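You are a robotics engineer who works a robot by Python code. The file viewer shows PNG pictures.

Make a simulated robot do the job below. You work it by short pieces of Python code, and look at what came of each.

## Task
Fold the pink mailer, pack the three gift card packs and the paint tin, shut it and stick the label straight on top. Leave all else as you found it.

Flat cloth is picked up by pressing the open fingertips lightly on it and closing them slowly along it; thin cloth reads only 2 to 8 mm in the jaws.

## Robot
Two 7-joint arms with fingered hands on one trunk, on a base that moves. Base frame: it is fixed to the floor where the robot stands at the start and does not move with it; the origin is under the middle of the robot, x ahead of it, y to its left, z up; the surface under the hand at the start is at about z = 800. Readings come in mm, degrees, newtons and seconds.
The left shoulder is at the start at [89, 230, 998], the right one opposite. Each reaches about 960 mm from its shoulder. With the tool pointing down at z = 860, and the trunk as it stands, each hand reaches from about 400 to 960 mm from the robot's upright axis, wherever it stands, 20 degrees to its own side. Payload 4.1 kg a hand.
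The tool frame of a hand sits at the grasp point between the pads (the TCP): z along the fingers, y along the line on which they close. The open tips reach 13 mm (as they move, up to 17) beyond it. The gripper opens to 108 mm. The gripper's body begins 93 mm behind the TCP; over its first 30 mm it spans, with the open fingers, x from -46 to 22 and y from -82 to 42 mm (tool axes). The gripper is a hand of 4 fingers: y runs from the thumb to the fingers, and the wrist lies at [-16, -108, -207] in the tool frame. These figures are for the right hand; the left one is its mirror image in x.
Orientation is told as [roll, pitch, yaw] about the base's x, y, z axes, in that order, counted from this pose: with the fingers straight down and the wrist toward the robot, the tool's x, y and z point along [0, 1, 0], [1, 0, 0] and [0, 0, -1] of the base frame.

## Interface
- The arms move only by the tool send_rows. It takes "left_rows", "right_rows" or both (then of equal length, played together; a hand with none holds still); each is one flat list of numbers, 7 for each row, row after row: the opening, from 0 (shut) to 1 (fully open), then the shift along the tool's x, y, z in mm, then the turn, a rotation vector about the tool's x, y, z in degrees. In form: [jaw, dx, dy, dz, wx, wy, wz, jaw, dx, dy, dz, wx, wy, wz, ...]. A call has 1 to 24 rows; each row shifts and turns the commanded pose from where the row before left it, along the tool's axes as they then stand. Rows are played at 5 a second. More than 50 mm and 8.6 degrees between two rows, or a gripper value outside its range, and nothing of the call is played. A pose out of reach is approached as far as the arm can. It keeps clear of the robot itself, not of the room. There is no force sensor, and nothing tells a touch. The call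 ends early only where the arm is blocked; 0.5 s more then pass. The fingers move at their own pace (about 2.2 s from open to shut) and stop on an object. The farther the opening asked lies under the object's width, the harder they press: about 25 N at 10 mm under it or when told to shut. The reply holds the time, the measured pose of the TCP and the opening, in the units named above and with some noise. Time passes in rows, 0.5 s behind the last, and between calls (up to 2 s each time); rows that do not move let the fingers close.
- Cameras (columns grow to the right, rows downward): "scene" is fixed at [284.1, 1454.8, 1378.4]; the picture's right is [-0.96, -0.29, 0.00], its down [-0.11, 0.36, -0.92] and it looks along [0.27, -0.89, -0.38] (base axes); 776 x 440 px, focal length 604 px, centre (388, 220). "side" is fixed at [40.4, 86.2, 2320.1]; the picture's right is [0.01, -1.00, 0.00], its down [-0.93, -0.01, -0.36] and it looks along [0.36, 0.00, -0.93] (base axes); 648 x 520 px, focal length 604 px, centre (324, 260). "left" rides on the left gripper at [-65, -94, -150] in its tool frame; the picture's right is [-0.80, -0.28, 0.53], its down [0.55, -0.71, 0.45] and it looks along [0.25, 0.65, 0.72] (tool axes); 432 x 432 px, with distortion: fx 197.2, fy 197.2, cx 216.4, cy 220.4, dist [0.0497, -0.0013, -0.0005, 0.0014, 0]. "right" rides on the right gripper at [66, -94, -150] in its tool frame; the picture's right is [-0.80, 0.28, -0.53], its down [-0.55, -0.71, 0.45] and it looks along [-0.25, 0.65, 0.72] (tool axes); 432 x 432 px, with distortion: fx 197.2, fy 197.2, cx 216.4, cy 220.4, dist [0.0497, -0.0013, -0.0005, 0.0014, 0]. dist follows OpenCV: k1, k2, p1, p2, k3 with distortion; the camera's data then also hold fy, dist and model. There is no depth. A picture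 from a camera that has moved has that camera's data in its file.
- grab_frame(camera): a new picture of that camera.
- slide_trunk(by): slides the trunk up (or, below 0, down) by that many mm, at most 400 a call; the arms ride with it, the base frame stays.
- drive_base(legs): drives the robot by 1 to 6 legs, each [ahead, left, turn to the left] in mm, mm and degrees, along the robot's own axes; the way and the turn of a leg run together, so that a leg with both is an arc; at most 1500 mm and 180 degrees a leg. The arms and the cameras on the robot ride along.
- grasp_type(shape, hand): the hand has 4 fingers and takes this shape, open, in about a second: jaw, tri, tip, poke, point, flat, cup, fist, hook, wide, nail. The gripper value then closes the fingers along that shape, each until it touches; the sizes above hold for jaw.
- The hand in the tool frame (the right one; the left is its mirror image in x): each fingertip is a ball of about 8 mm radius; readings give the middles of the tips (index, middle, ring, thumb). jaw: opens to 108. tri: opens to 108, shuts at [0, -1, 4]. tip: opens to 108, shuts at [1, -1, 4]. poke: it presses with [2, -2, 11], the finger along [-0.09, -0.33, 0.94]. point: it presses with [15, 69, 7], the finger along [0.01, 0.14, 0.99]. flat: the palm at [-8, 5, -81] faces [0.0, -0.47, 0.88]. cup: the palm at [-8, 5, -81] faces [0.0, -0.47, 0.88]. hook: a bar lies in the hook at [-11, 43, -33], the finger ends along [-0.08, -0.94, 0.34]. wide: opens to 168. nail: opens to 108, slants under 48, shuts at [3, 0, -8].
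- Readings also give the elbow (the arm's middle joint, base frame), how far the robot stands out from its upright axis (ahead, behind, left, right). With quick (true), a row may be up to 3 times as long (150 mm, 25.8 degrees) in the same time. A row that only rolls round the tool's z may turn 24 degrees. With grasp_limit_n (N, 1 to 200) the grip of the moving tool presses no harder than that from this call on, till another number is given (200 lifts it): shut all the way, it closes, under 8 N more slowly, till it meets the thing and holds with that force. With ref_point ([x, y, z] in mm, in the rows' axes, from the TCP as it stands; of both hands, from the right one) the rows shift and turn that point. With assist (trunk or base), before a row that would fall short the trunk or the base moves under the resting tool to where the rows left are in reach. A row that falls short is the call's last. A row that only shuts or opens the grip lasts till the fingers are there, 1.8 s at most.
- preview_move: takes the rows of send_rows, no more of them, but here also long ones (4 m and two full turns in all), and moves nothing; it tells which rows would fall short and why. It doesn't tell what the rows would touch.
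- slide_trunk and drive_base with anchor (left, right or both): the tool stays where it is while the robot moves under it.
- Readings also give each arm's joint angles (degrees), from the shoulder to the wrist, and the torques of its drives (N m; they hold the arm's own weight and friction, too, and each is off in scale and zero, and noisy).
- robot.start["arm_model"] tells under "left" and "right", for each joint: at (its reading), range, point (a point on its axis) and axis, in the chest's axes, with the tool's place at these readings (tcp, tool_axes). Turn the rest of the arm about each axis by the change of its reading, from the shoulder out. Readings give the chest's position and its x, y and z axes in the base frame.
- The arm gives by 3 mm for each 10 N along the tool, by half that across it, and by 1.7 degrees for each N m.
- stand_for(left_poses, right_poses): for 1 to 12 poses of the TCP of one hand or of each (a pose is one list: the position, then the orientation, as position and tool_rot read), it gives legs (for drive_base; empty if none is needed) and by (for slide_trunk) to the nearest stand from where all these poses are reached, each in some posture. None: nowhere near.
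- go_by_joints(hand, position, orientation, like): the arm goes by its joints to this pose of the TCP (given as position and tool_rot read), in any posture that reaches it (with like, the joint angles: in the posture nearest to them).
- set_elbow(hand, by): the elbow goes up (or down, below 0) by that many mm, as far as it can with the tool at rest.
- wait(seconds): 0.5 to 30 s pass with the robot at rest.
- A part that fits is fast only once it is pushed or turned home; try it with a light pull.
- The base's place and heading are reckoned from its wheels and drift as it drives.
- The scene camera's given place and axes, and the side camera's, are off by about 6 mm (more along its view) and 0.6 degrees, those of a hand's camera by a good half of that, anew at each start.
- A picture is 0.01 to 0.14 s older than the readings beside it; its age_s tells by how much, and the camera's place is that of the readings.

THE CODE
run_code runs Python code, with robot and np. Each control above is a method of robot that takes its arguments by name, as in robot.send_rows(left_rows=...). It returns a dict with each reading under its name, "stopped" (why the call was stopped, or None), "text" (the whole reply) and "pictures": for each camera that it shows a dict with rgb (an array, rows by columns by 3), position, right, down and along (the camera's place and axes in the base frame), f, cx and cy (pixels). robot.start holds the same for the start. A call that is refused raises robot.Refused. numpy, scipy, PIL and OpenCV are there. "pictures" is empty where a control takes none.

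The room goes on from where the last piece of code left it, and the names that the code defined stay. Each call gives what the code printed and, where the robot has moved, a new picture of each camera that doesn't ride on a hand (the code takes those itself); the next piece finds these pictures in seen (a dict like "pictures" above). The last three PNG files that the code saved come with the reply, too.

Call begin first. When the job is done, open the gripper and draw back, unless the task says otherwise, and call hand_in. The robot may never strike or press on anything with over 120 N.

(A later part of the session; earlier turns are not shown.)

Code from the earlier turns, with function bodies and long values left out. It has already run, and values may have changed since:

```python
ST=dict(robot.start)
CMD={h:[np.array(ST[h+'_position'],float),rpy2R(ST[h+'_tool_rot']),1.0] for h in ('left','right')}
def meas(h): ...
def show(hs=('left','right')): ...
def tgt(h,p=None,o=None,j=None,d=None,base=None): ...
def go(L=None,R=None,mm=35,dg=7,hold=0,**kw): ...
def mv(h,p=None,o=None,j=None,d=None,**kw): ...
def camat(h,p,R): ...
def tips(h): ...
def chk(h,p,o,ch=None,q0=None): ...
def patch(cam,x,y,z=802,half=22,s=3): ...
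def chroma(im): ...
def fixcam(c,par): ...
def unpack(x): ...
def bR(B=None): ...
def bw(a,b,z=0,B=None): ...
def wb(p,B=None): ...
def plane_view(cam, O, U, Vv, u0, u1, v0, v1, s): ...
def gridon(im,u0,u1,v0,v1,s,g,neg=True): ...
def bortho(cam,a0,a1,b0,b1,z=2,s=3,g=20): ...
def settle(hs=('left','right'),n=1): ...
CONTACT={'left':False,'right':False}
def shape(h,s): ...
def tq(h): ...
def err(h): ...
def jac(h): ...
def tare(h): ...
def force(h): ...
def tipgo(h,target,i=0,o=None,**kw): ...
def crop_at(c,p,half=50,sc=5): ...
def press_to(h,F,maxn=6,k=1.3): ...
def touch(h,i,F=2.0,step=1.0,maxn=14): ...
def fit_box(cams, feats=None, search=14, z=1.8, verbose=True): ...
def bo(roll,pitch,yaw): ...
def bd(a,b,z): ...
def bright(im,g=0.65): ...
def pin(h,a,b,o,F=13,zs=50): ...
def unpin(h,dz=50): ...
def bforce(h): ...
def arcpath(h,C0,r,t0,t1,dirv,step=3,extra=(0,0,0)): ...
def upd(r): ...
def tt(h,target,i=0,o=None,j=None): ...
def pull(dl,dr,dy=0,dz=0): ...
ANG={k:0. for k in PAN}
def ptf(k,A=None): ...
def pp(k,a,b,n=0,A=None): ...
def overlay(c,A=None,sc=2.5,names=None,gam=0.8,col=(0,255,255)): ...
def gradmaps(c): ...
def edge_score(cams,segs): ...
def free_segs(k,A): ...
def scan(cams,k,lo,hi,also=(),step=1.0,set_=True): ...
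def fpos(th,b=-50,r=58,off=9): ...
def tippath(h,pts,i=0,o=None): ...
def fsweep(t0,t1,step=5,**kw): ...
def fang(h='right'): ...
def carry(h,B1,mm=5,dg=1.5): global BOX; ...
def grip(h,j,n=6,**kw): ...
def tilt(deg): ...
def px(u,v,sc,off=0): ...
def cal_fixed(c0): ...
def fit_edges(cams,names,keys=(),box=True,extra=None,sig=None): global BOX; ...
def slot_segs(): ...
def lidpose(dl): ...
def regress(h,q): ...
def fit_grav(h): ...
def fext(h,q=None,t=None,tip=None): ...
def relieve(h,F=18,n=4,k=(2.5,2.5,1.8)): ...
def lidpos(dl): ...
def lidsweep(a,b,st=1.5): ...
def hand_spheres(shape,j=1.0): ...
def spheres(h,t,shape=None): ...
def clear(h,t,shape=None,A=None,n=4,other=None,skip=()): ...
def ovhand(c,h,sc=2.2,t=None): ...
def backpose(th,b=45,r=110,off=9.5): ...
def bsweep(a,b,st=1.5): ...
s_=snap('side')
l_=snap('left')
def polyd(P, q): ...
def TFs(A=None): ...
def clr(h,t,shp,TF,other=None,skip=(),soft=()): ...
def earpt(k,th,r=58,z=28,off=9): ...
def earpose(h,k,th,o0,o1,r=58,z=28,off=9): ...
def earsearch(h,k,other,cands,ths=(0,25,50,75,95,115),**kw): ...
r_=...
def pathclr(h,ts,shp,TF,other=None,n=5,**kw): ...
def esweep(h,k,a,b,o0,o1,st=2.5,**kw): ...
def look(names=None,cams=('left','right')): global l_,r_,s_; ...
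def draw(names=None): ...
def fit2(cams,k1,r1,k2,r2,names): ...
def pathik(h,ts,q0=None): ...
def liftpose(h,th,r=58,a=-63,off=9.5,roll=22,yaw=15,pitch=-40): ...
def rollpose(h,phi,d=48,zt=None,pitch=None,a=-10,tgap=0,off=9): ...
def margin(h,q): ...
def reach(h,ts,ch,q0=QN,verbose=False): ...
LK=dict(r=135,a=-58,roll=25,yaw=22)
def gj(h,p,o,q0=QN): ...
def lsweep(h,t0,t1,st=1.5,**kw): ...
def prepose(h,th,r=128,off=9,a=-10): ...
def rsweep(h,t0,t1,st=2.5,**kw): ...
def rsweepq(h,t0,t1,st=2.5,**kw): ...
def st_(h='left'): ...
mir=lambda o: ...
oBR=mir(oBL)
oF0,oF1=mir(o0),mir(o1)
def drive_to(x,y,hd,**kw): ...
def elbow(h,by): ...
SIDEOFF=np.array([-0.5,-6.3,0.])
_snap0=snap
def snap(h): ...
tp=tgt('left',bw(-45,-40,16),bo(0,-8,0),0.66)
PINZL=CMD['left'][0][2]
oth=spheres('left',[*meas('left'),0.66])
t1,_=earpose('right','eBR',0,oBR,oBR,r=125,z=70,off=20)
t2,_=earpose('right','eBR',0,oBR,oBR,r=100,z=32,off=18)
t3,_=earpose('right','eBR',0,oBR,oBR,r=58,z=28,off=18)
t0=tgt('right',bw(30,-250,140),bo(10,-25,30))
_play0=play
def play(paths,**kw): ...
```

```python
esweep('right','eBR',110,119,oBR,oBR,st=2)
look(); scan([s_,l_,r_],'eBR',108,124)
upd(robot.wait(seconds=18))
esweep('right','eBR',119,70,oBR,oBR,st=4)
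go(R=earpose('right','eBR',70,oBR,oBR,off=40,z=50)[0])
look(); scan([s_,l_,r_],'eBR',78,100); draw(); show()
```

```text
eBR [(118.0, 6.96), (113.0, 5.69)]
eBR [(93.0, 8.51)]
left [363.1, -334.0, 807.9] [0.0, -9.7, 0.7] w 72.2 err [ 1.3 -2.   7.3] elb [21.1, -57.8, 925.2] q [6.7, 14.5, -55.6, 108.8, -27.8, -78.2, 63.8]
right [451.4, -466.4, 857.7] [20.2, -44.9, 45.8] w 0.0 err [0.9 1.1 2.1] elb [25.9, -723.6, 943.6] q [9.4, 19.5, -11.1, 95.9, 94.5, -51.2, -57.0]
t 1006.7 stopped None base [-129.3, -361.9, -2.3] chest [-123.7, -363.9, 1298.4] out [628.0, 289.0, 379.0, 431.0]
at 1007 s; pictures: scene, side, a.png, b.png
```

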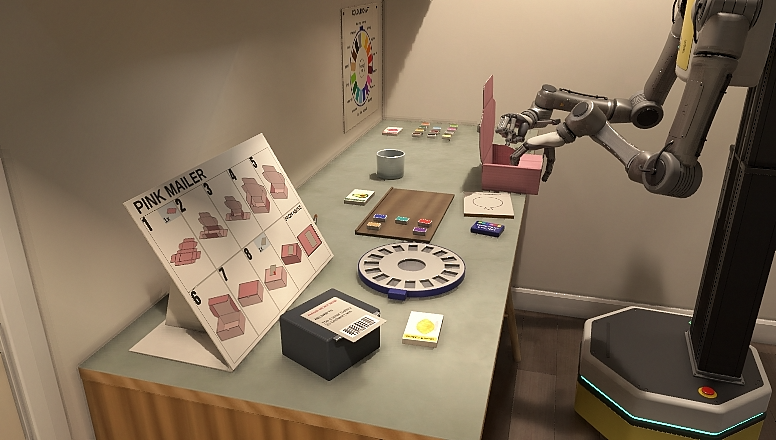

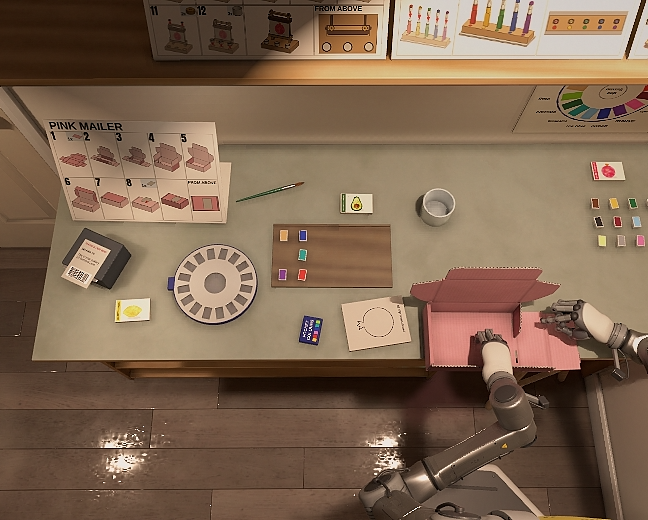

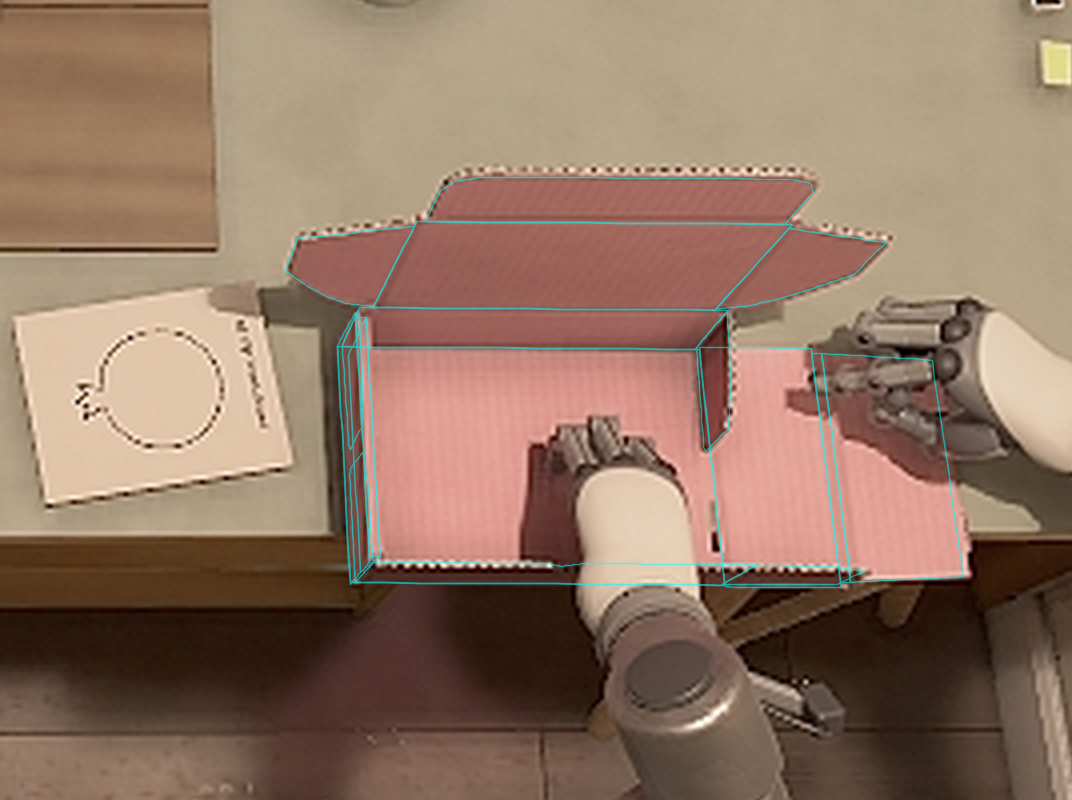

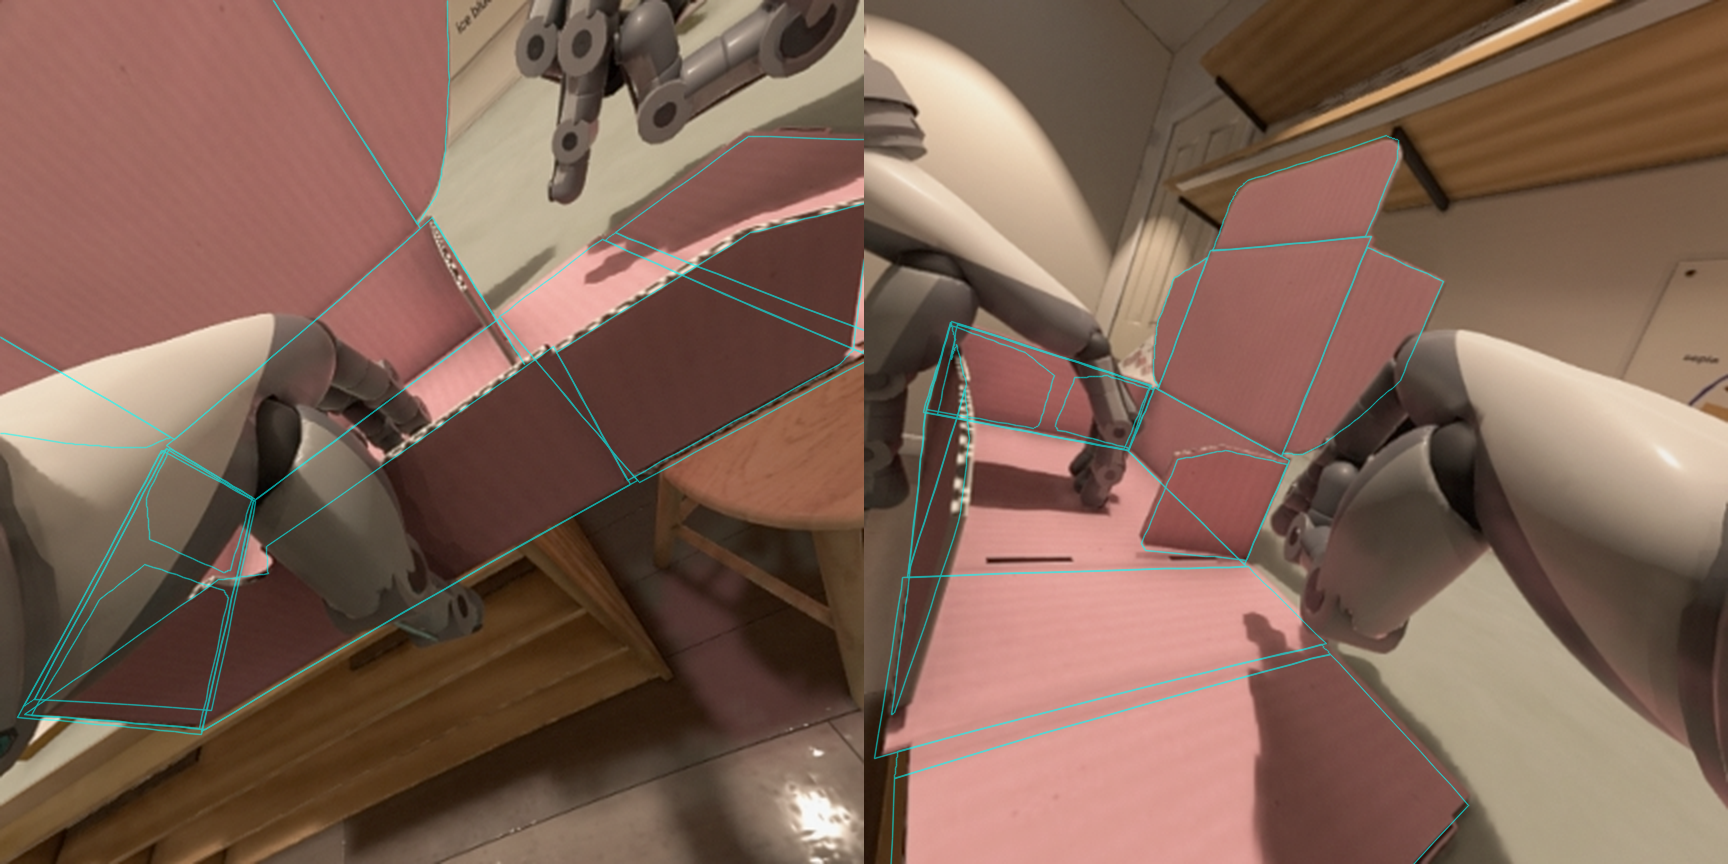

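```python
t0=tgt('right',bw(30,-240,70),bo(*oF1))
t1,_=earpose('right','eFR',0,oF0,oF1,r=130,z=70,off=22)
t2,_=earpose('right','eFR',0,oF0,oF1,r=100,z=32,off=22)
t3,_=earpose('right','eFR',0,oF0,oF1,r=58,z=28,off=20)
pc=pathclr('right',[CMD['right'],t0,t1,t2,t3],'poke',TFs(),oth); print(pc)
if min(pc)[0]>3:
    go(R=t0);go(R=t1);show();go(R=t2,mm=15);go(R=t3,mm=10);go(R=t3)
    go(R=earpose('right','eFR',0,oF0,oF1)[0],mm=4)
    esweep('right','eFR',0,112,oF0,oF1,st=2.3)
    show(); ANG['eFR']=110
    look(); scan([s_,l_,r_],'eFR',100,125); draw()
```

```text
[(45, 'dR', 'mPIP'), (49, 'eFR', 'iT'), (27, 'eFR', 'iT'), (11, 'eFR', 'iT')]
left [362.7, -333.8, 807.9] [0.0, -9.6, 0.8] w 72.2 err [ 0.9 -1.8  7.3] elb [21.7, -59.4, 923.9] q [6.7, 14.4, -55.5, 108.7, -27.6, -78.1, 63.8]
right [309.0, -535.0, 869.4] [19.9, -42.1, 35.9] w 0.0 err [-1.8  7.3 -3.5] elb [-152.8, -755.2, 954.4] q [-16.0, 25.2, -6.9, 122.5, 87.2, -44.3, -48.1]
t 1008.9 stopped None base [-129.3, -361.9, -2.3] chest [-126.1, -362.0, 1297.8] out [555.0, 289.0, 379.0, 470.0]
left [362.9, -334.3, 808.2] [0.0, -9.7, 0.7] w 72.1 err [ 1.1 -2.3  7.6] elb [19.5, -60.6, 927.4] q [6.7, 14.5, -55.6, 108.7, -27.8, -78.1, 63.8]
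right [388.8, -396.6, 832.9] [20.1, -45.3, 45.8] w 0.0 err [-0.4  0.9  0.7] elb [-26.8, -690.5, 927.7] q [1.4, 14.5, -17.9, 103.1, 86.5, -45.4, -56.5]
t 1026.3 stopped None base [-129.3, -361.9, -2.3] chest [-124.2, -362.0, 1297.9] out [563.0, 289.0, 379.0, 396.0]
eFR [(114.0, 5.7), (109.0, 5.0)]
at 1026 s; pictures: scene, side, a.png, b.png
```

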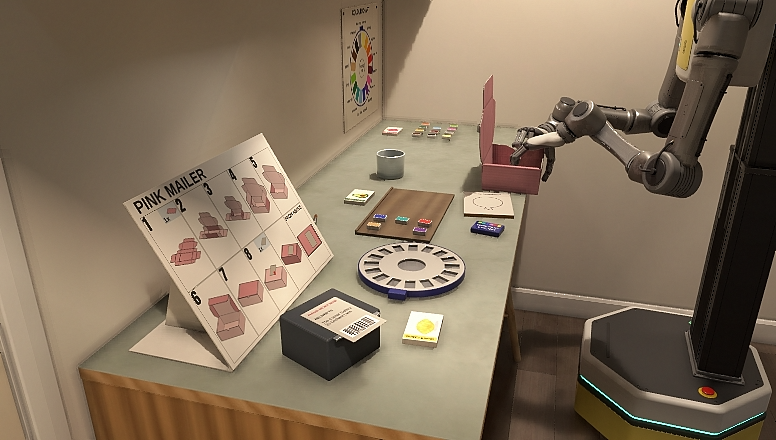

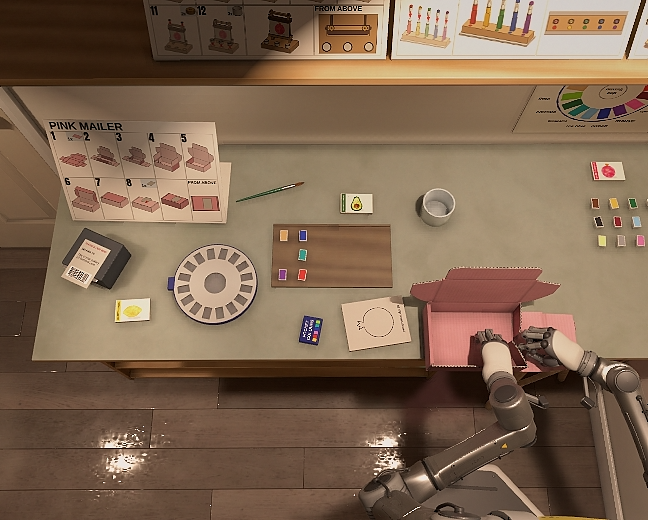

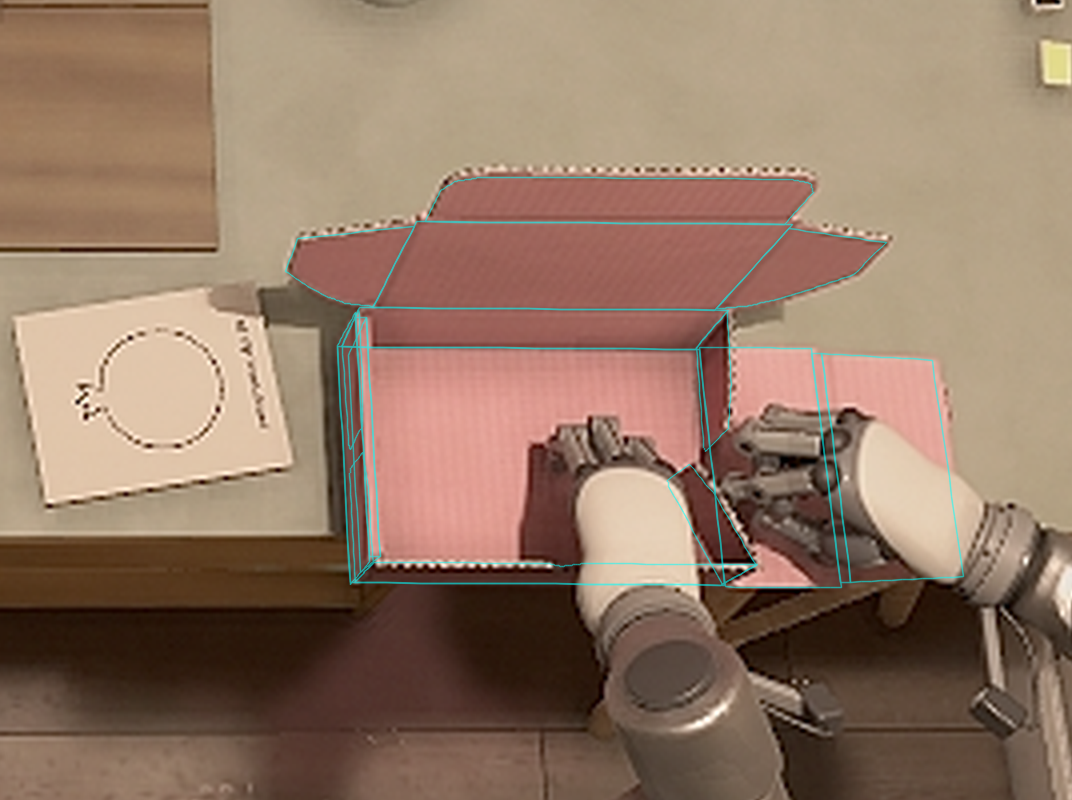

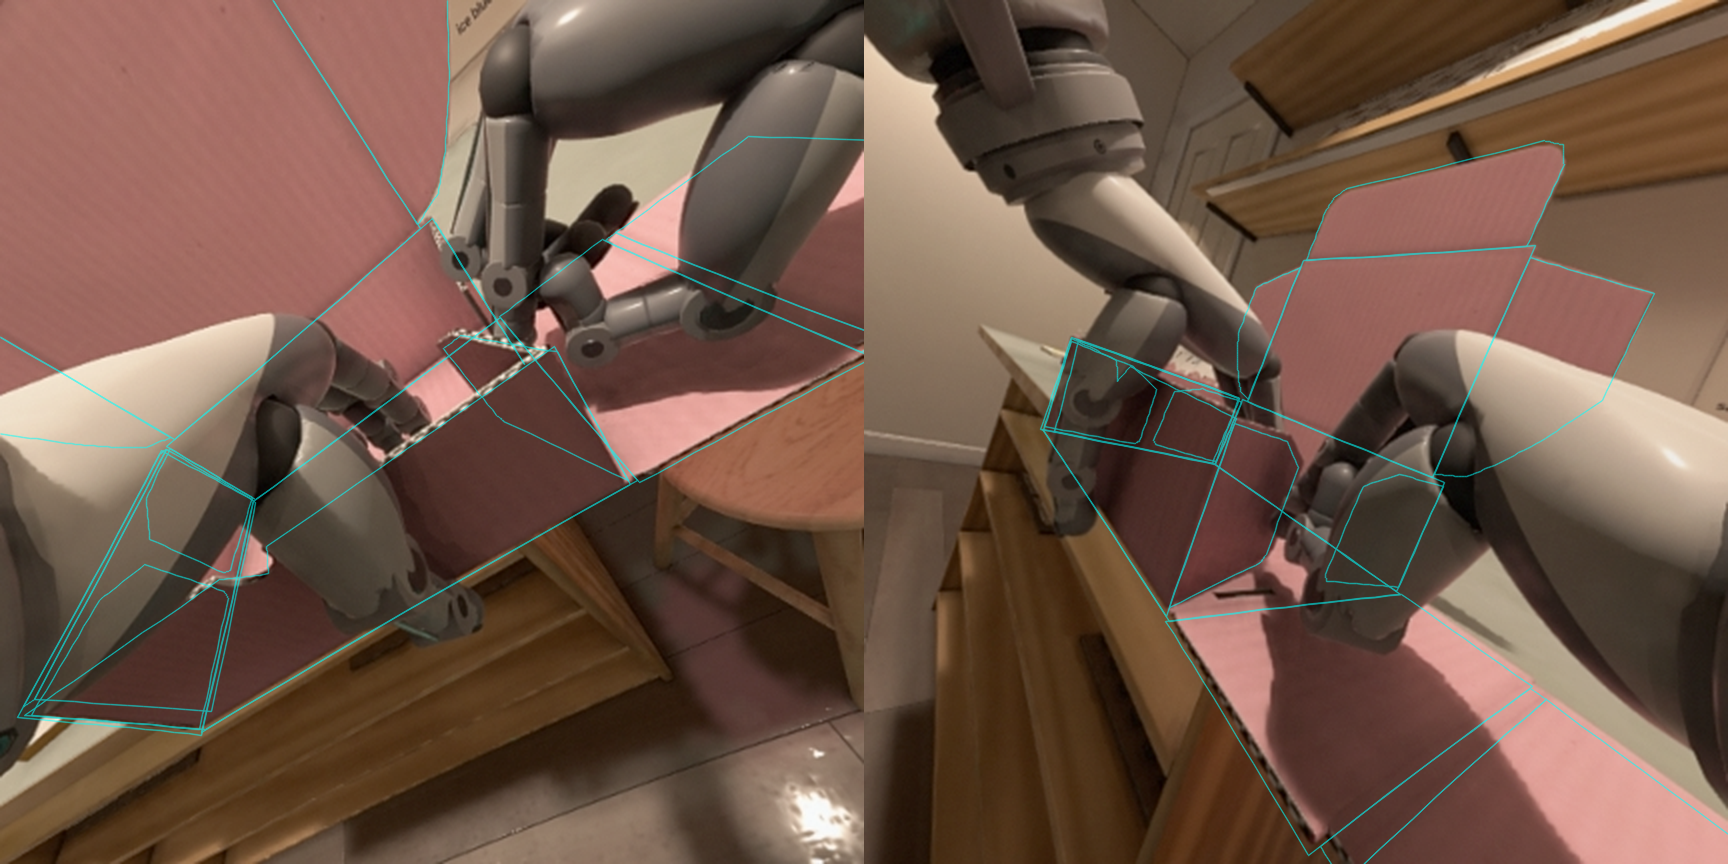

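```python
esweep('right','eFR',112,115.5,oF0,oF1,st=2)
upd(robot.wait(seconds=18))
esweep('right','eFR',115.5,75,oF0,oF1,st=4)
go(R=earpose('right','eFR',85,oF0,oF1,off=60,z=50)[0])
look(); scan([s_,l_,r_],'eFR',78,100); scan([s_,l_,r_],'eBR',78,100); draw(); show()
```

```text
eFR [(89.0, 6.6), (83.0, 6.18)]
eBR [(94.0, 8.09)]
left [362.9, -334.7, 808.0] [0.0, -9.6, 0.7] w 72.1 err [ 1.1 -2.7  7.4] elb [19.5, -60.6, 927.4] q [6.7, 14.5, -55.6, 108.7, -27.8, -78.0, 63.8]
right [383.9, -476.8, 853.7] [19.4, -43.9, 43.3] w 0.0 err [-1.3 -0.9 -0.4] elb [-50.9, -738.9, 938.2] q [-1.5, 21.5, -12.1, 108.6, 89.8, -47.3, -53.0]
t 1048.9 stopped None base [-129.3, -361.9, -2.3] chest [-124.3, -362.6, 1297.9] out [560.0, 289.0, 379.0, 447.0]
at 1049 s; pictures: scene, side, a.png, b.png
```

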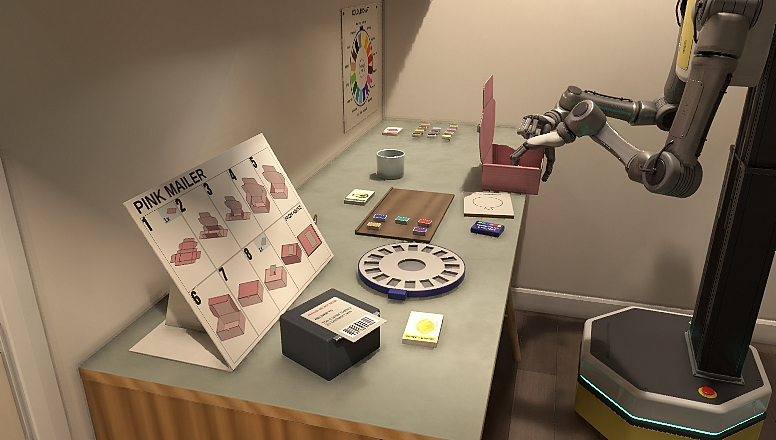

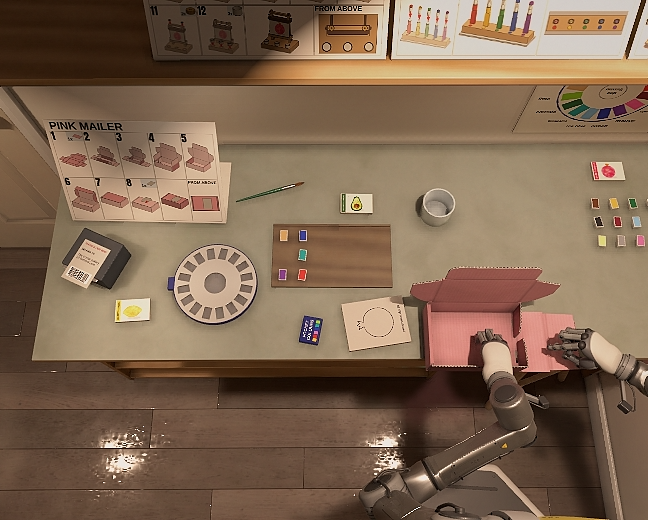

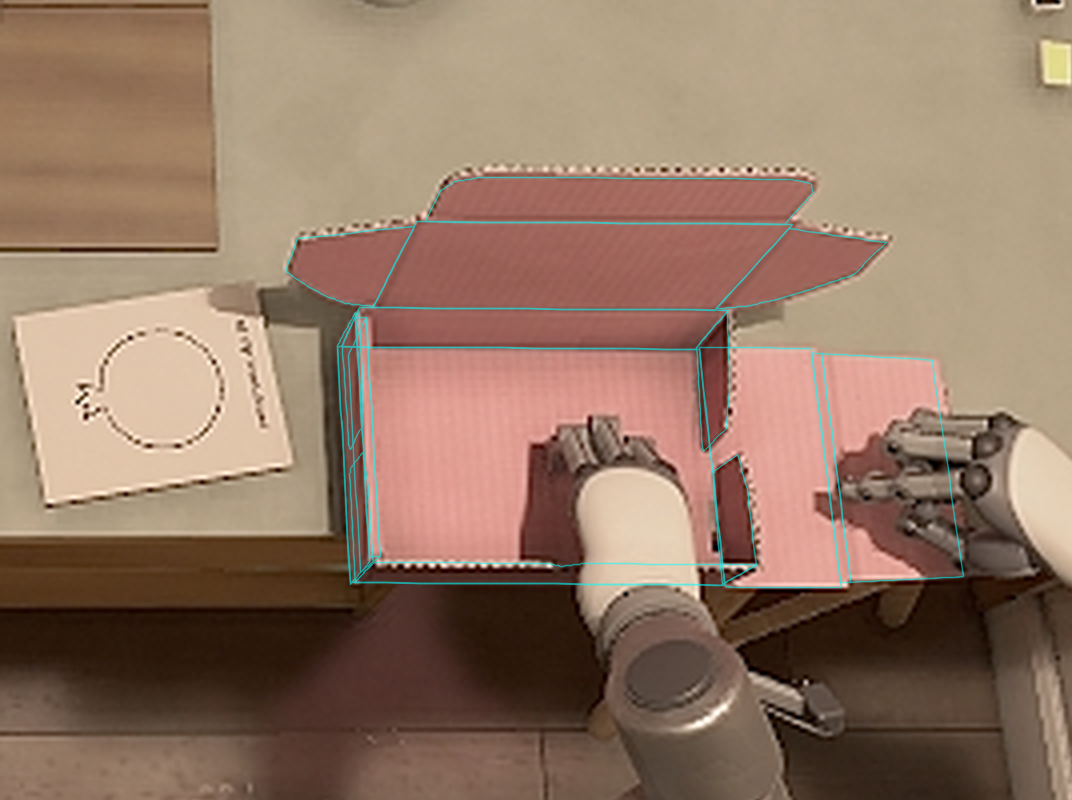

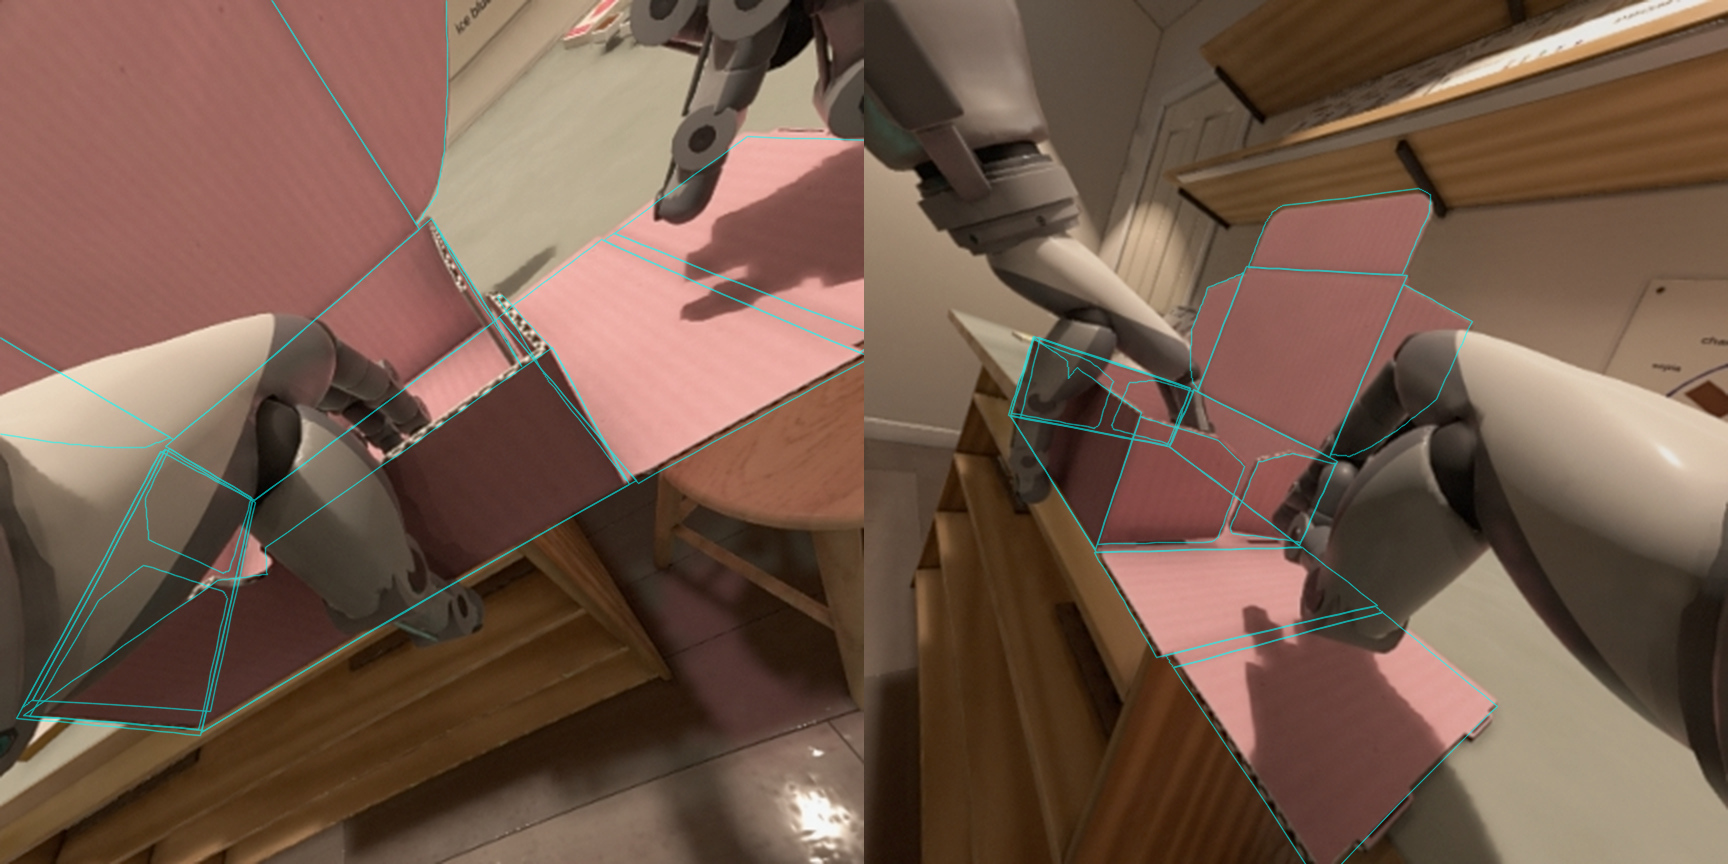

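```python
ANG['eFR']=88
go(R=tgt('right',bw(-30,-235,110),bo(0,-15,25))); show()
shape('right','nail'); grip('right',0.42,grasp_limit_n=200)
mv('left',d=[0,0,10],mm=3); mv('left',d=bd(-3,0,10),mm=4); mv('left',d=bd(0,62,0),mm=10); mv('left',d=[0,0,0])
mv('left',d=bd(3,0,-8),mm=4); mv('left',d=[0,0,PINZL-CMD['left'][0][2]],mm=2); st_()
o2=spheres('left',[*meas('left'),0.66])
L0=liftpose('right',0,**LK)[0]
ta=tgt('right',base=L0,d=bd(-48,0,70)); tb=tgt('right',base=L0,d=bd(-42,0,-12)); tc=tgt('right',base=L0,d=bd(0,0,-12))
print(pathclr('right',[CMD['right'],ta,tb,tc],'nail',TFs(),o2))
go(R=ta); show(); go(R=tb,mm=20); go(R=tb); show(); st_('right')
look()
```

```text
left [364.1, -333.7, 808.4] [0.0, -9.6, 0.7] w 72.2 err [ 2.3 -1.7  7.8] elb [22.9, -58.9, 924.7] q [6.8, 14.4, -55.6, 108.7, -27.8, -78.1, 63.8]
right [380.4, -525.8, 910.3] [0.5, -15.5, 25.6] w 0.0 err [0.9 1.  0.3] elb [-47.3, -673.5, 921.5] q [-1.5, 12.3, -20.5, 130.6, 13.3, -71.7, 0.6]
t 1050.7 stopped None base [-129.3, -361.9, -2.3] chest [-124.3, -361.7, 1297.6] out [556.0, 289.0, 379.0, 379.0]
F [-2.2  2.  19. ] w 72.4 [array([-1.9, 11.2, 12.6]), array([-0.7, 31.5, 13.2]), array([-0.6, 49.3, 16.5]), array([-87.5,  26.2,  -1.4])]
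[(60, 'iR', 'tT'), (8, 'iR', 'iT'), (7, 'table', 'tT')]
left [360.3, -271.5, 808.5] [0.1, -9.7, 0.4] w 71.6 err [-0.6 -1.5  7.9] elb [2.5, -5.4, 936.5] q [3.5, 21.9, -51.9, 113.9, -24.6, -74.3, 62.5]
right [331.1, -532.6, 873.5] [0.1, -39.7, 22.7] w 44.3 err [ 0.5  1.4 -0.9] elb [-197.8, -664.0, 943.8] q [-23.1, 13.1, -22.1, 127.3, 16.6, -25.3, -12.4]
t 1062.6 stopped None base [-129.3, -361.9, -2.3] chest [-124.5, -361.5, 1299.3] out [552.0, 289.0, 435.0, 375.0]
left [360.1, -271.6, 808.6] [0.1, -9.7, 0.4] w 71.7 err [-0.8 -1.6  8. ] elb [2.5, -5.4, 936.5] q [3.5, 21.9, -51.9, 113.9, -24.6, -74.3, 62.5]
right [337.0, -532.8, 792.2] [0.0, -40.1, 22.8] w 44.3 err [ 0.4  1.1 -0.2] elb [-188.8, -677.8, 947.2] q [-21.2, 15.1, -24.6, 113.2, 20.8, -11.2, -15.6]
t 1064.5 stopped None base [-129.3, -361.9, -2.3] chest [-125.8, -361.5, 1299.0] out [551.0, 289.0, 435.0, 391.0]
F [ 1.2  0.2 -0.2] w 44.3 [array([ -56.1, -231.9,   17.2]), array([-102.2, -262.5,   28.2]), array([-103.8, -281.6,   33.3]), array([ -99.7, -253.5,  -20.6])]
at 1065 s; pictures: scene, side, a.png, b.png
```

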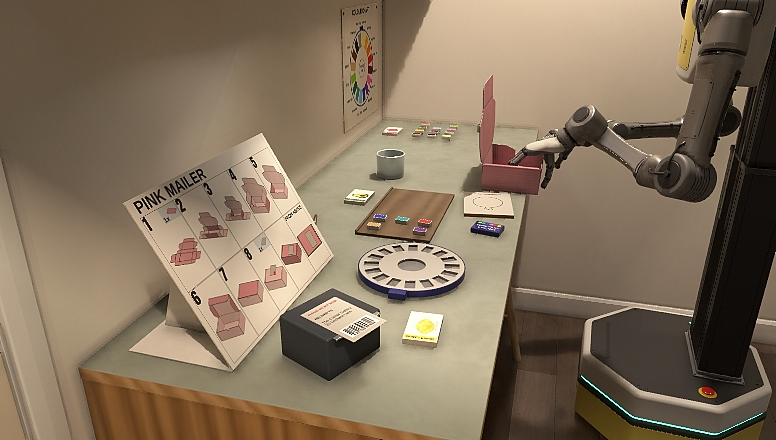

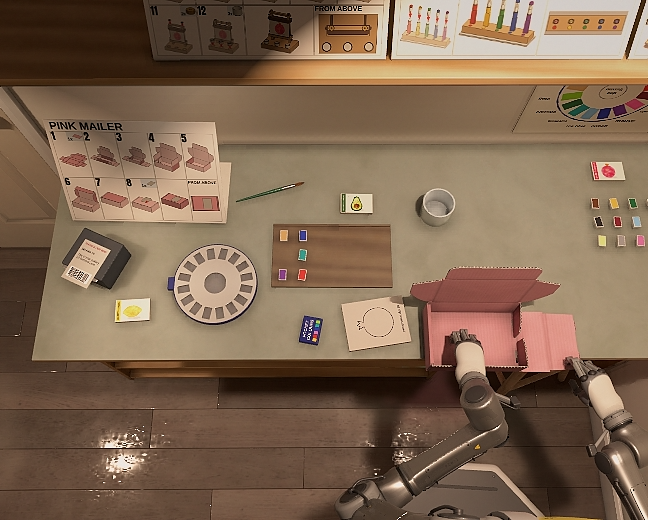

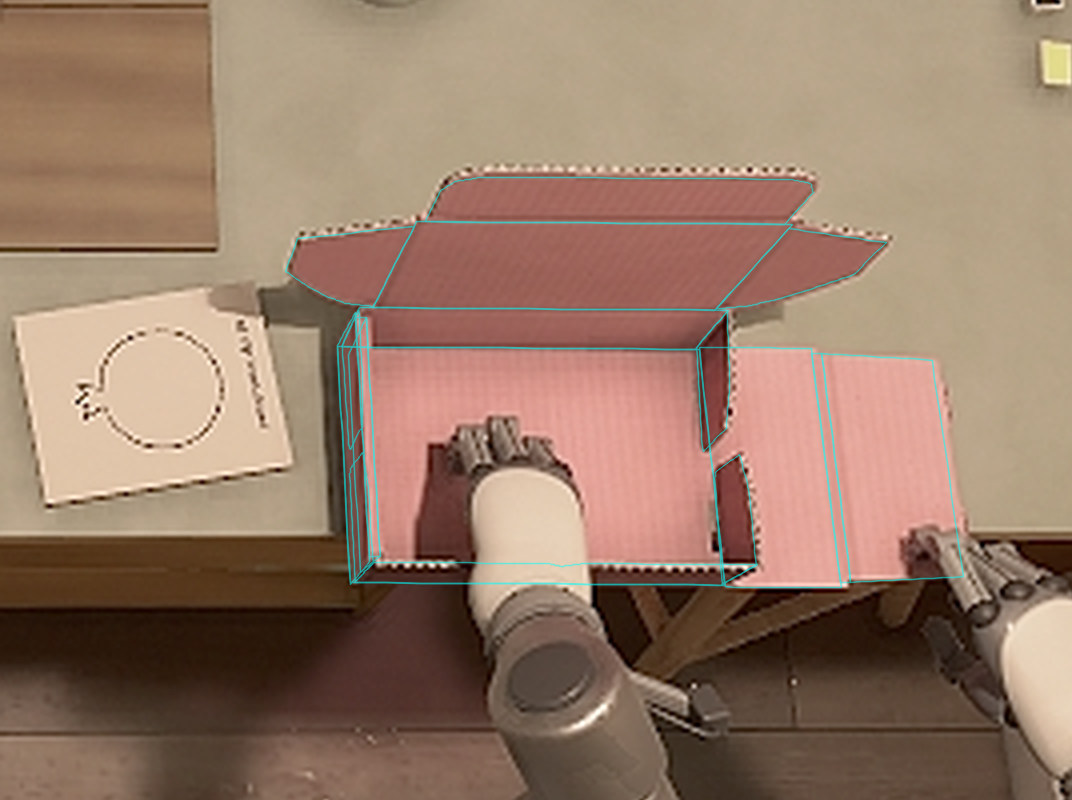

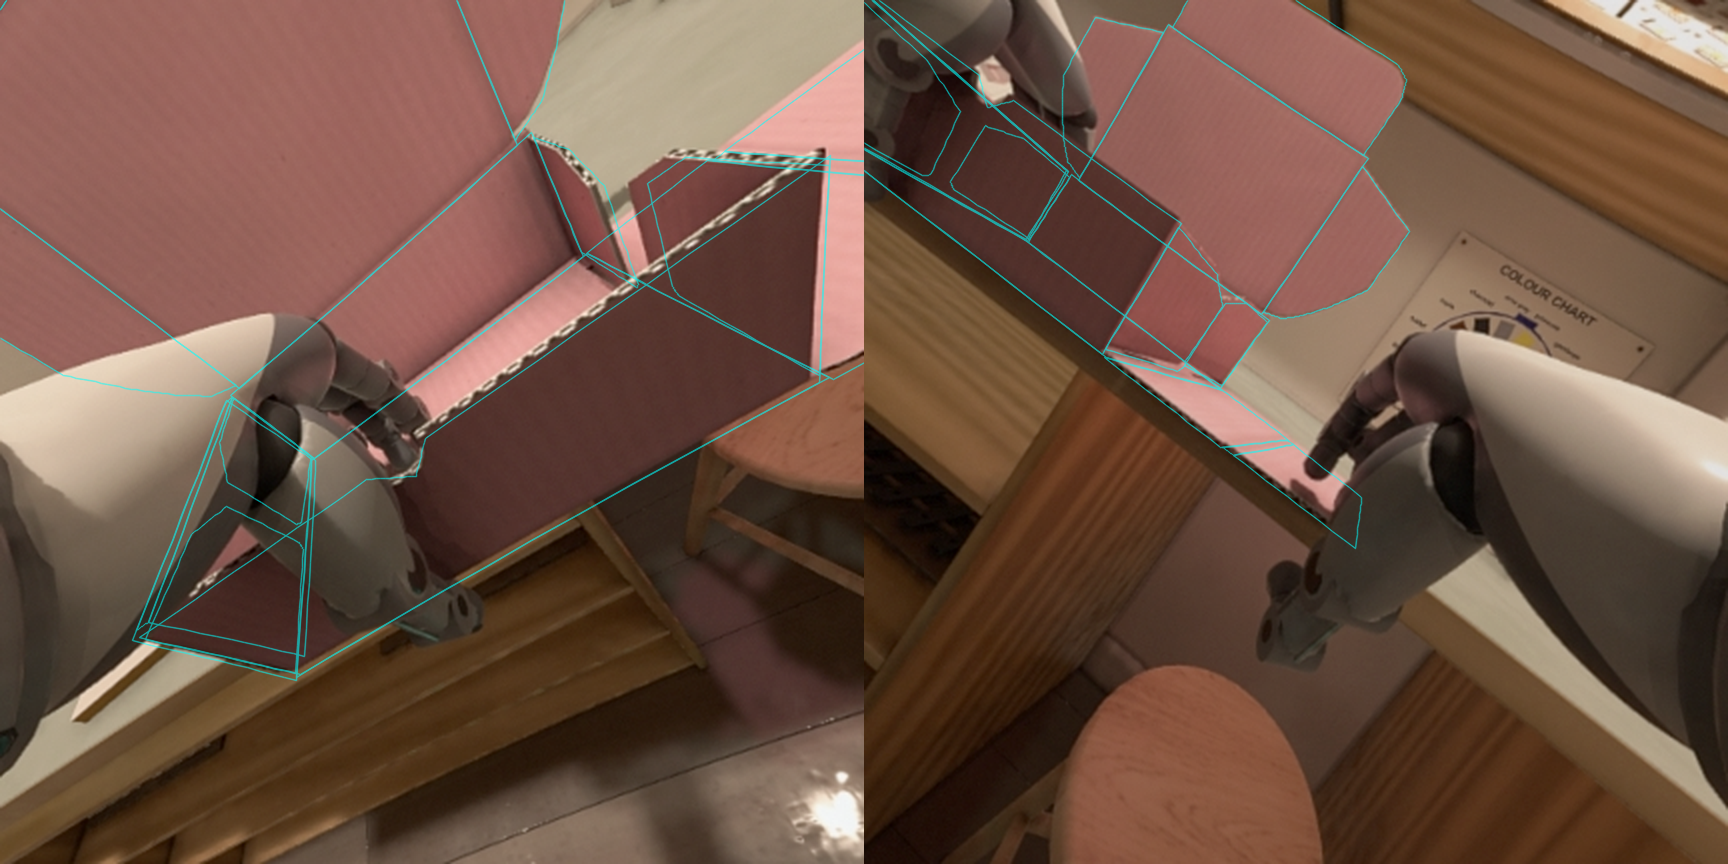

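```python
go(R=tc,mm=8); go(R=L0,mm=4)
lsweep('right',0,45,**LK); st_('right')
for th in (80,90,97):
    t,A=liftpose('right',th,**LK); S1=spheres('right',t,'nail')
    print(th,min((round(np.linalg.norm(p-p2)-r-r2),n,n2) for n,p,r in S1 for n2,p2,r2 in o2))
lsweep('right',45,96,**LK); show()
ANG['oR']=90; ANG['iR']=12; look()
```

```text
F [ 0.1 -0.8 -0.8] w 45.3 [array([ -15.7, -192. ,  123.9]), array([ -61.7, -219.4,  141.5]), array([ -63.3, -236.9,  150.7]), array([ -59.5, -221.2,   92. ])]
80 (60, 'cam', 'cam')
90 (45, 'cam', 'cam')
97 (37, 'cam', 'cam')
left [360.2, -271.5, 808.8] [0.1, -9.9, 0.5] w 71.9 err [-0.7 -1.5  8.2] elb [2.7, -6.8, 937.7] q [3.5, 21.9, -51.9, 113.9, -24.7, -74.3, 62.5]
right [377.0, -391.7, 942.7] [-26.1, -27.4, 37.4] w 44.9 err [ 0.4 -2.4 -0.2] elb [-17.6, -668.1, 923.0] q [4.4, 13.4, -53.7, 121.7, -34.3, -60.5, 21.1]
t 1081.7 stopped None base [-129.3, -361.9, -2.3] chest [-124.6, -361.2, 1297.9] out [551.0, 289.0, 435.0, 380.0]
at 1082 s; pictures: scene, side, a.png, b.png
```

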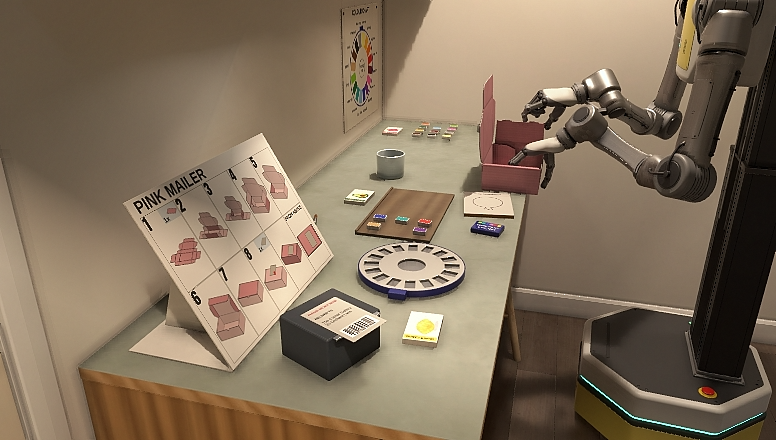

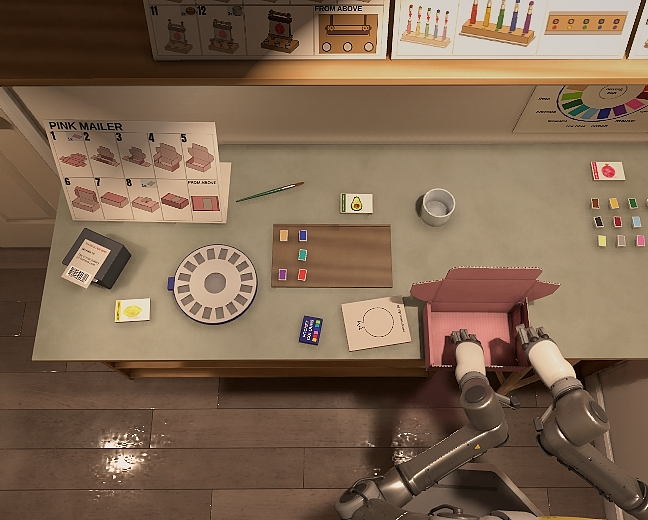

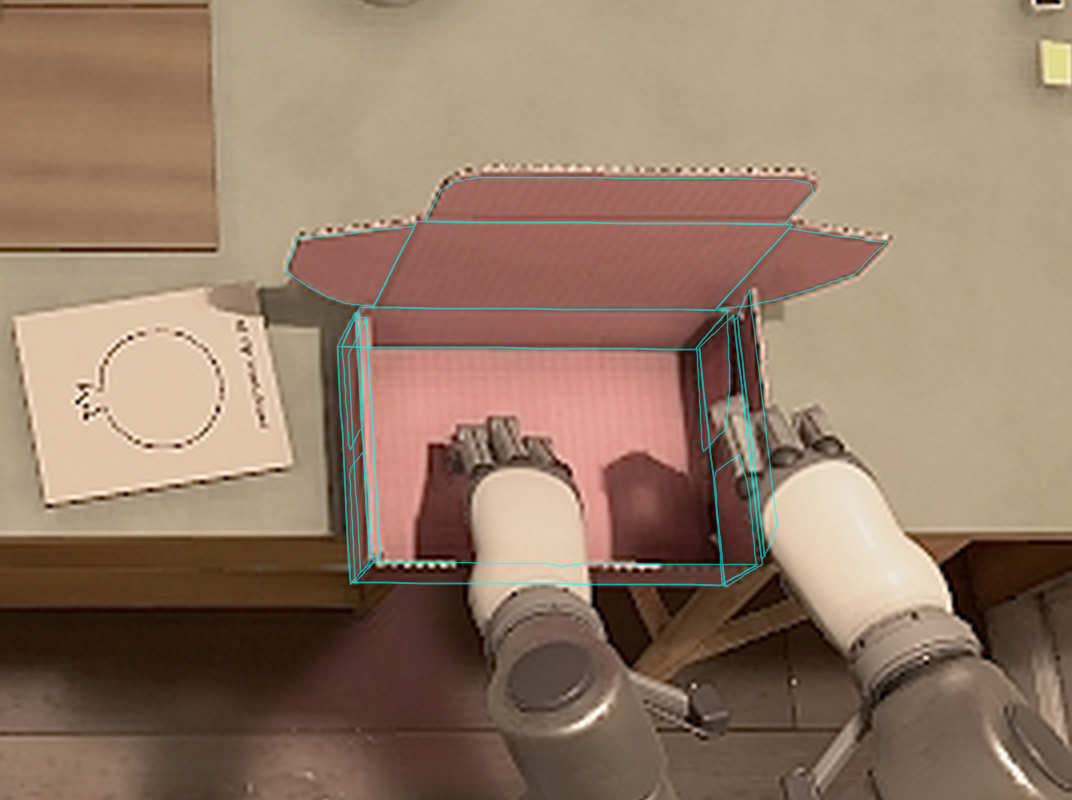

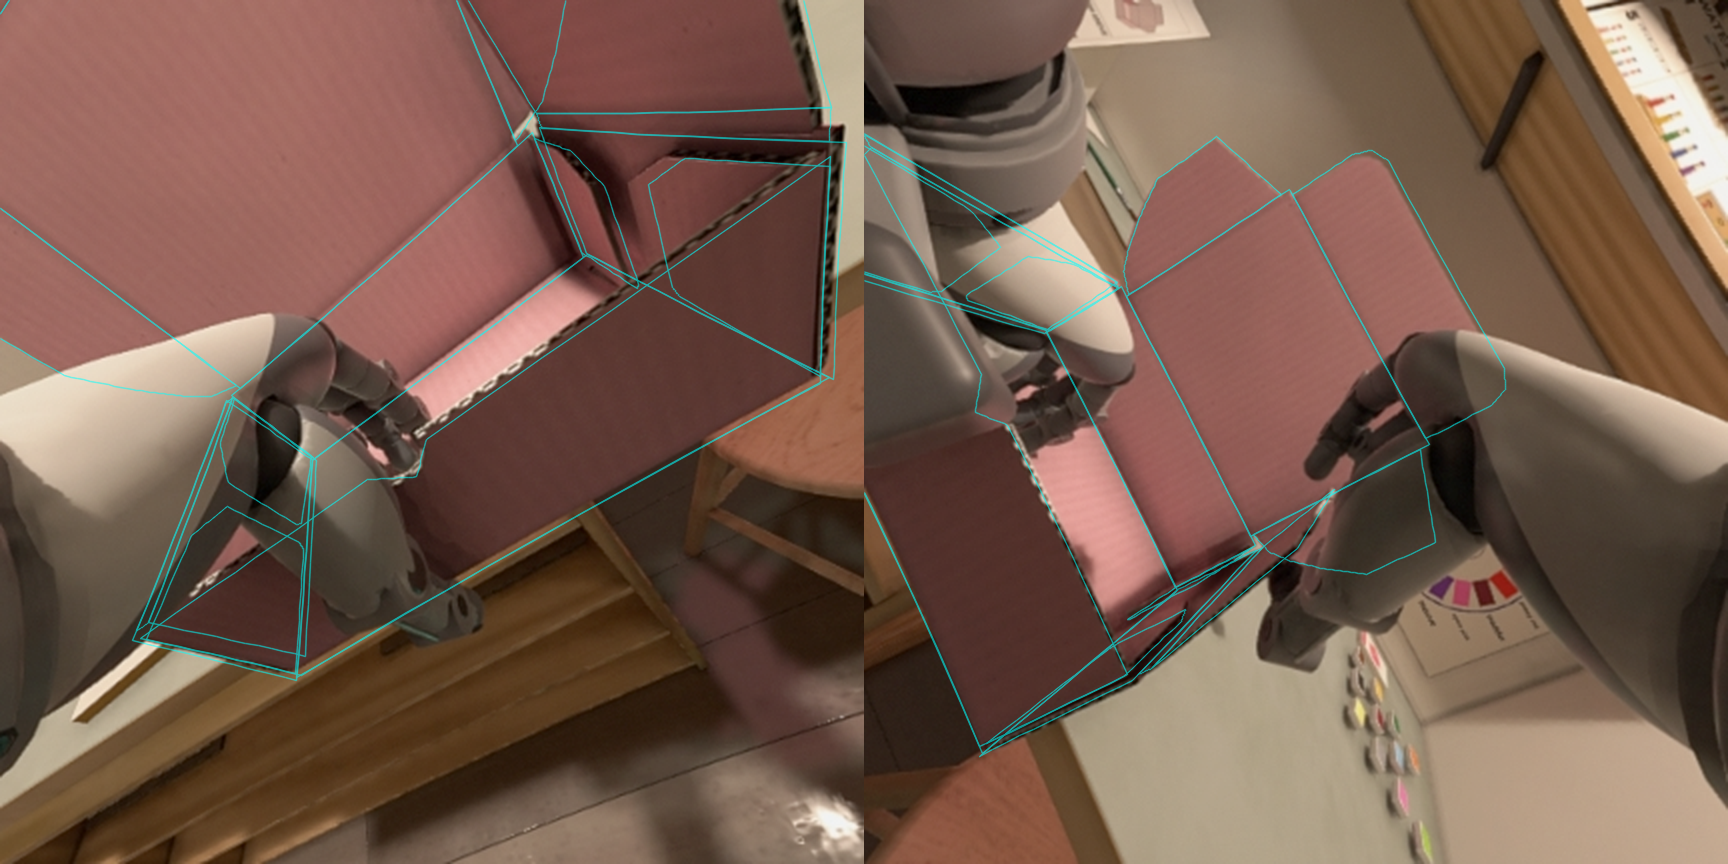

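```python
lsweep('right',96,98,**LK)
upd(robot.wait(seconds=25))
lsweep('right',98,55,st=3,**LK)
mv('right',d=bd(-45,-5,15),mm=15); mv('right',d=bd(-15,-25,25),mm=15)
ANG['oR']=58;ANG['iR']=0; look()
fit2([s_,l_,r_],'oR',np.arange(52,72),'iR',np.arange(-4,8,2),('oR','sR','iR'))
ta=tgt('right',bw(-70,-280,180),bo(0,-10,30)); tb=tgt('right',bw(-10,-270,170),bo(0,-20,75))
P0=prepose('right',55,off=14)[0]; tc=tgt('right',base=P0,d=bd(0,-35,15))
print(pathclr('right',[CMD['right'],ta,tb,tc,P0],'jaw',TFs(),o2)); print(pathik('right',[ta,tb,tc,P0]))
go(R=ta); show(); shape('right','jaw'); grip('right',P0[2]); go(R=tb); show(); draw()
```

```text
oR iR [(np.float64(3.78), 65.0, -4.0), (np.float64(3.76), 62.0, 2.0), (np.float64(3.76), 61.0, 4.0), (np.float64(3.75), 63.0, 4.0)]
[(31, 'iR', 'iT'), (57, 'iR', 'iT'), (38, 'iR', 'iT'), (24, 'iR', 'iT')]
[([36, 76, -73, 141, 9, -47, 68], 0.1, [72, -955, 1226]), ([63, 73, -100, 106, -5, 23, 66], 0.0, [152, -926, 1293]), ([42, 50, -90, 66, 12, 76, 37], 0.0, [165, -856, 1119]), ([42, 47, -90, 66, 12, 72, 36], 0.0, [171, -840, 1105])]
WARNING right elbow [-41.0, -854.0, 1010.6]
STOPPED stopped in row 5 (right hand): the arm was blocked; the commanded pose is now the measured one
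left [362.5, -276.4, 808.3] [0.3, -10.0, 0.3] w 72.2 err [ 1.6 -6.4  7.7] elb [1.6, -10.3, 932.1] q [3.4, 21.8, -52.0, 113.8, -25.1, -74.3, 62.6]
right [327.3, -544.5, 968.4] [-5.3, -19.7, 30.0] w 46.4 err [0. 0. 0.] elb [-41.0, -854.0, 1010.6] q [1.9, 44.2, -40.0, 144.0, 2.7, -62.3, 32.0]
t 1115.5 stopped stopped in row 5 (right hand): the arm was blocked; the commanded pose is now the measured one base [-129.5, -361.6, -2.5] chest [-124.2, -363.7, 1298.8] out [552.0, 289.0, 432.0, 576.0]
WARNING right elbow [-40.9, -861.2, 1016.8]
STOPPED stopped in row 2 (right hand): the arm was blocked; the commanded pose is now the measured one
WARNING right elbow [-39.4, -859.7, 1015.6]
right elbow [-39.4, -859.7, 1015.6] [2.3, 45.3, -40.9, 143.9, 2.2, -61.8, 33.7]
WARNING right elbow [-39.4, -859.7, 1015.6]
right elbow [-39.4, -859.7, 1015.6] [2.3, 45.3, -40.9, 143.9, 2.2, -61.7, 33.6]
WARNING right elbow [-46.9, -846.7, 1004.4]
STOPPED stopped in row 2 (right hand): the arm was blocked; the commanded pose is now the measured one
left [362.3, -274.3, 809.4] [0.0, -10.0, 0.2] w 72.2 err [ 1.4 -4.3  8.8] elb [-0.6, -12.5, 937.4] q [3.4, 21.8, -52.0, 113.9, -25.0, -74.2, 62.5]
right [326.4, -538.3, 967.5] [-4.3, -19.5, 30.4] w 41.4 err [0. 0. 0.] elb [-46.9, -846.7, 1004.4] q [1.0, 42.5, -38.6, 143.9, 4.5, -62.3, 29.7]
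t 1121.5 stopped stopped in row 2 (right hand): the arm was blocked; the commanded pose is now the measured one base [-129.5, -361.7, -2.5] chest [-123.6, -361.5, 1298.4] out [552.0, 289.0, 434.0, 565.0]
at 1121 s; pictures: scene, side, a.png, b.png
```

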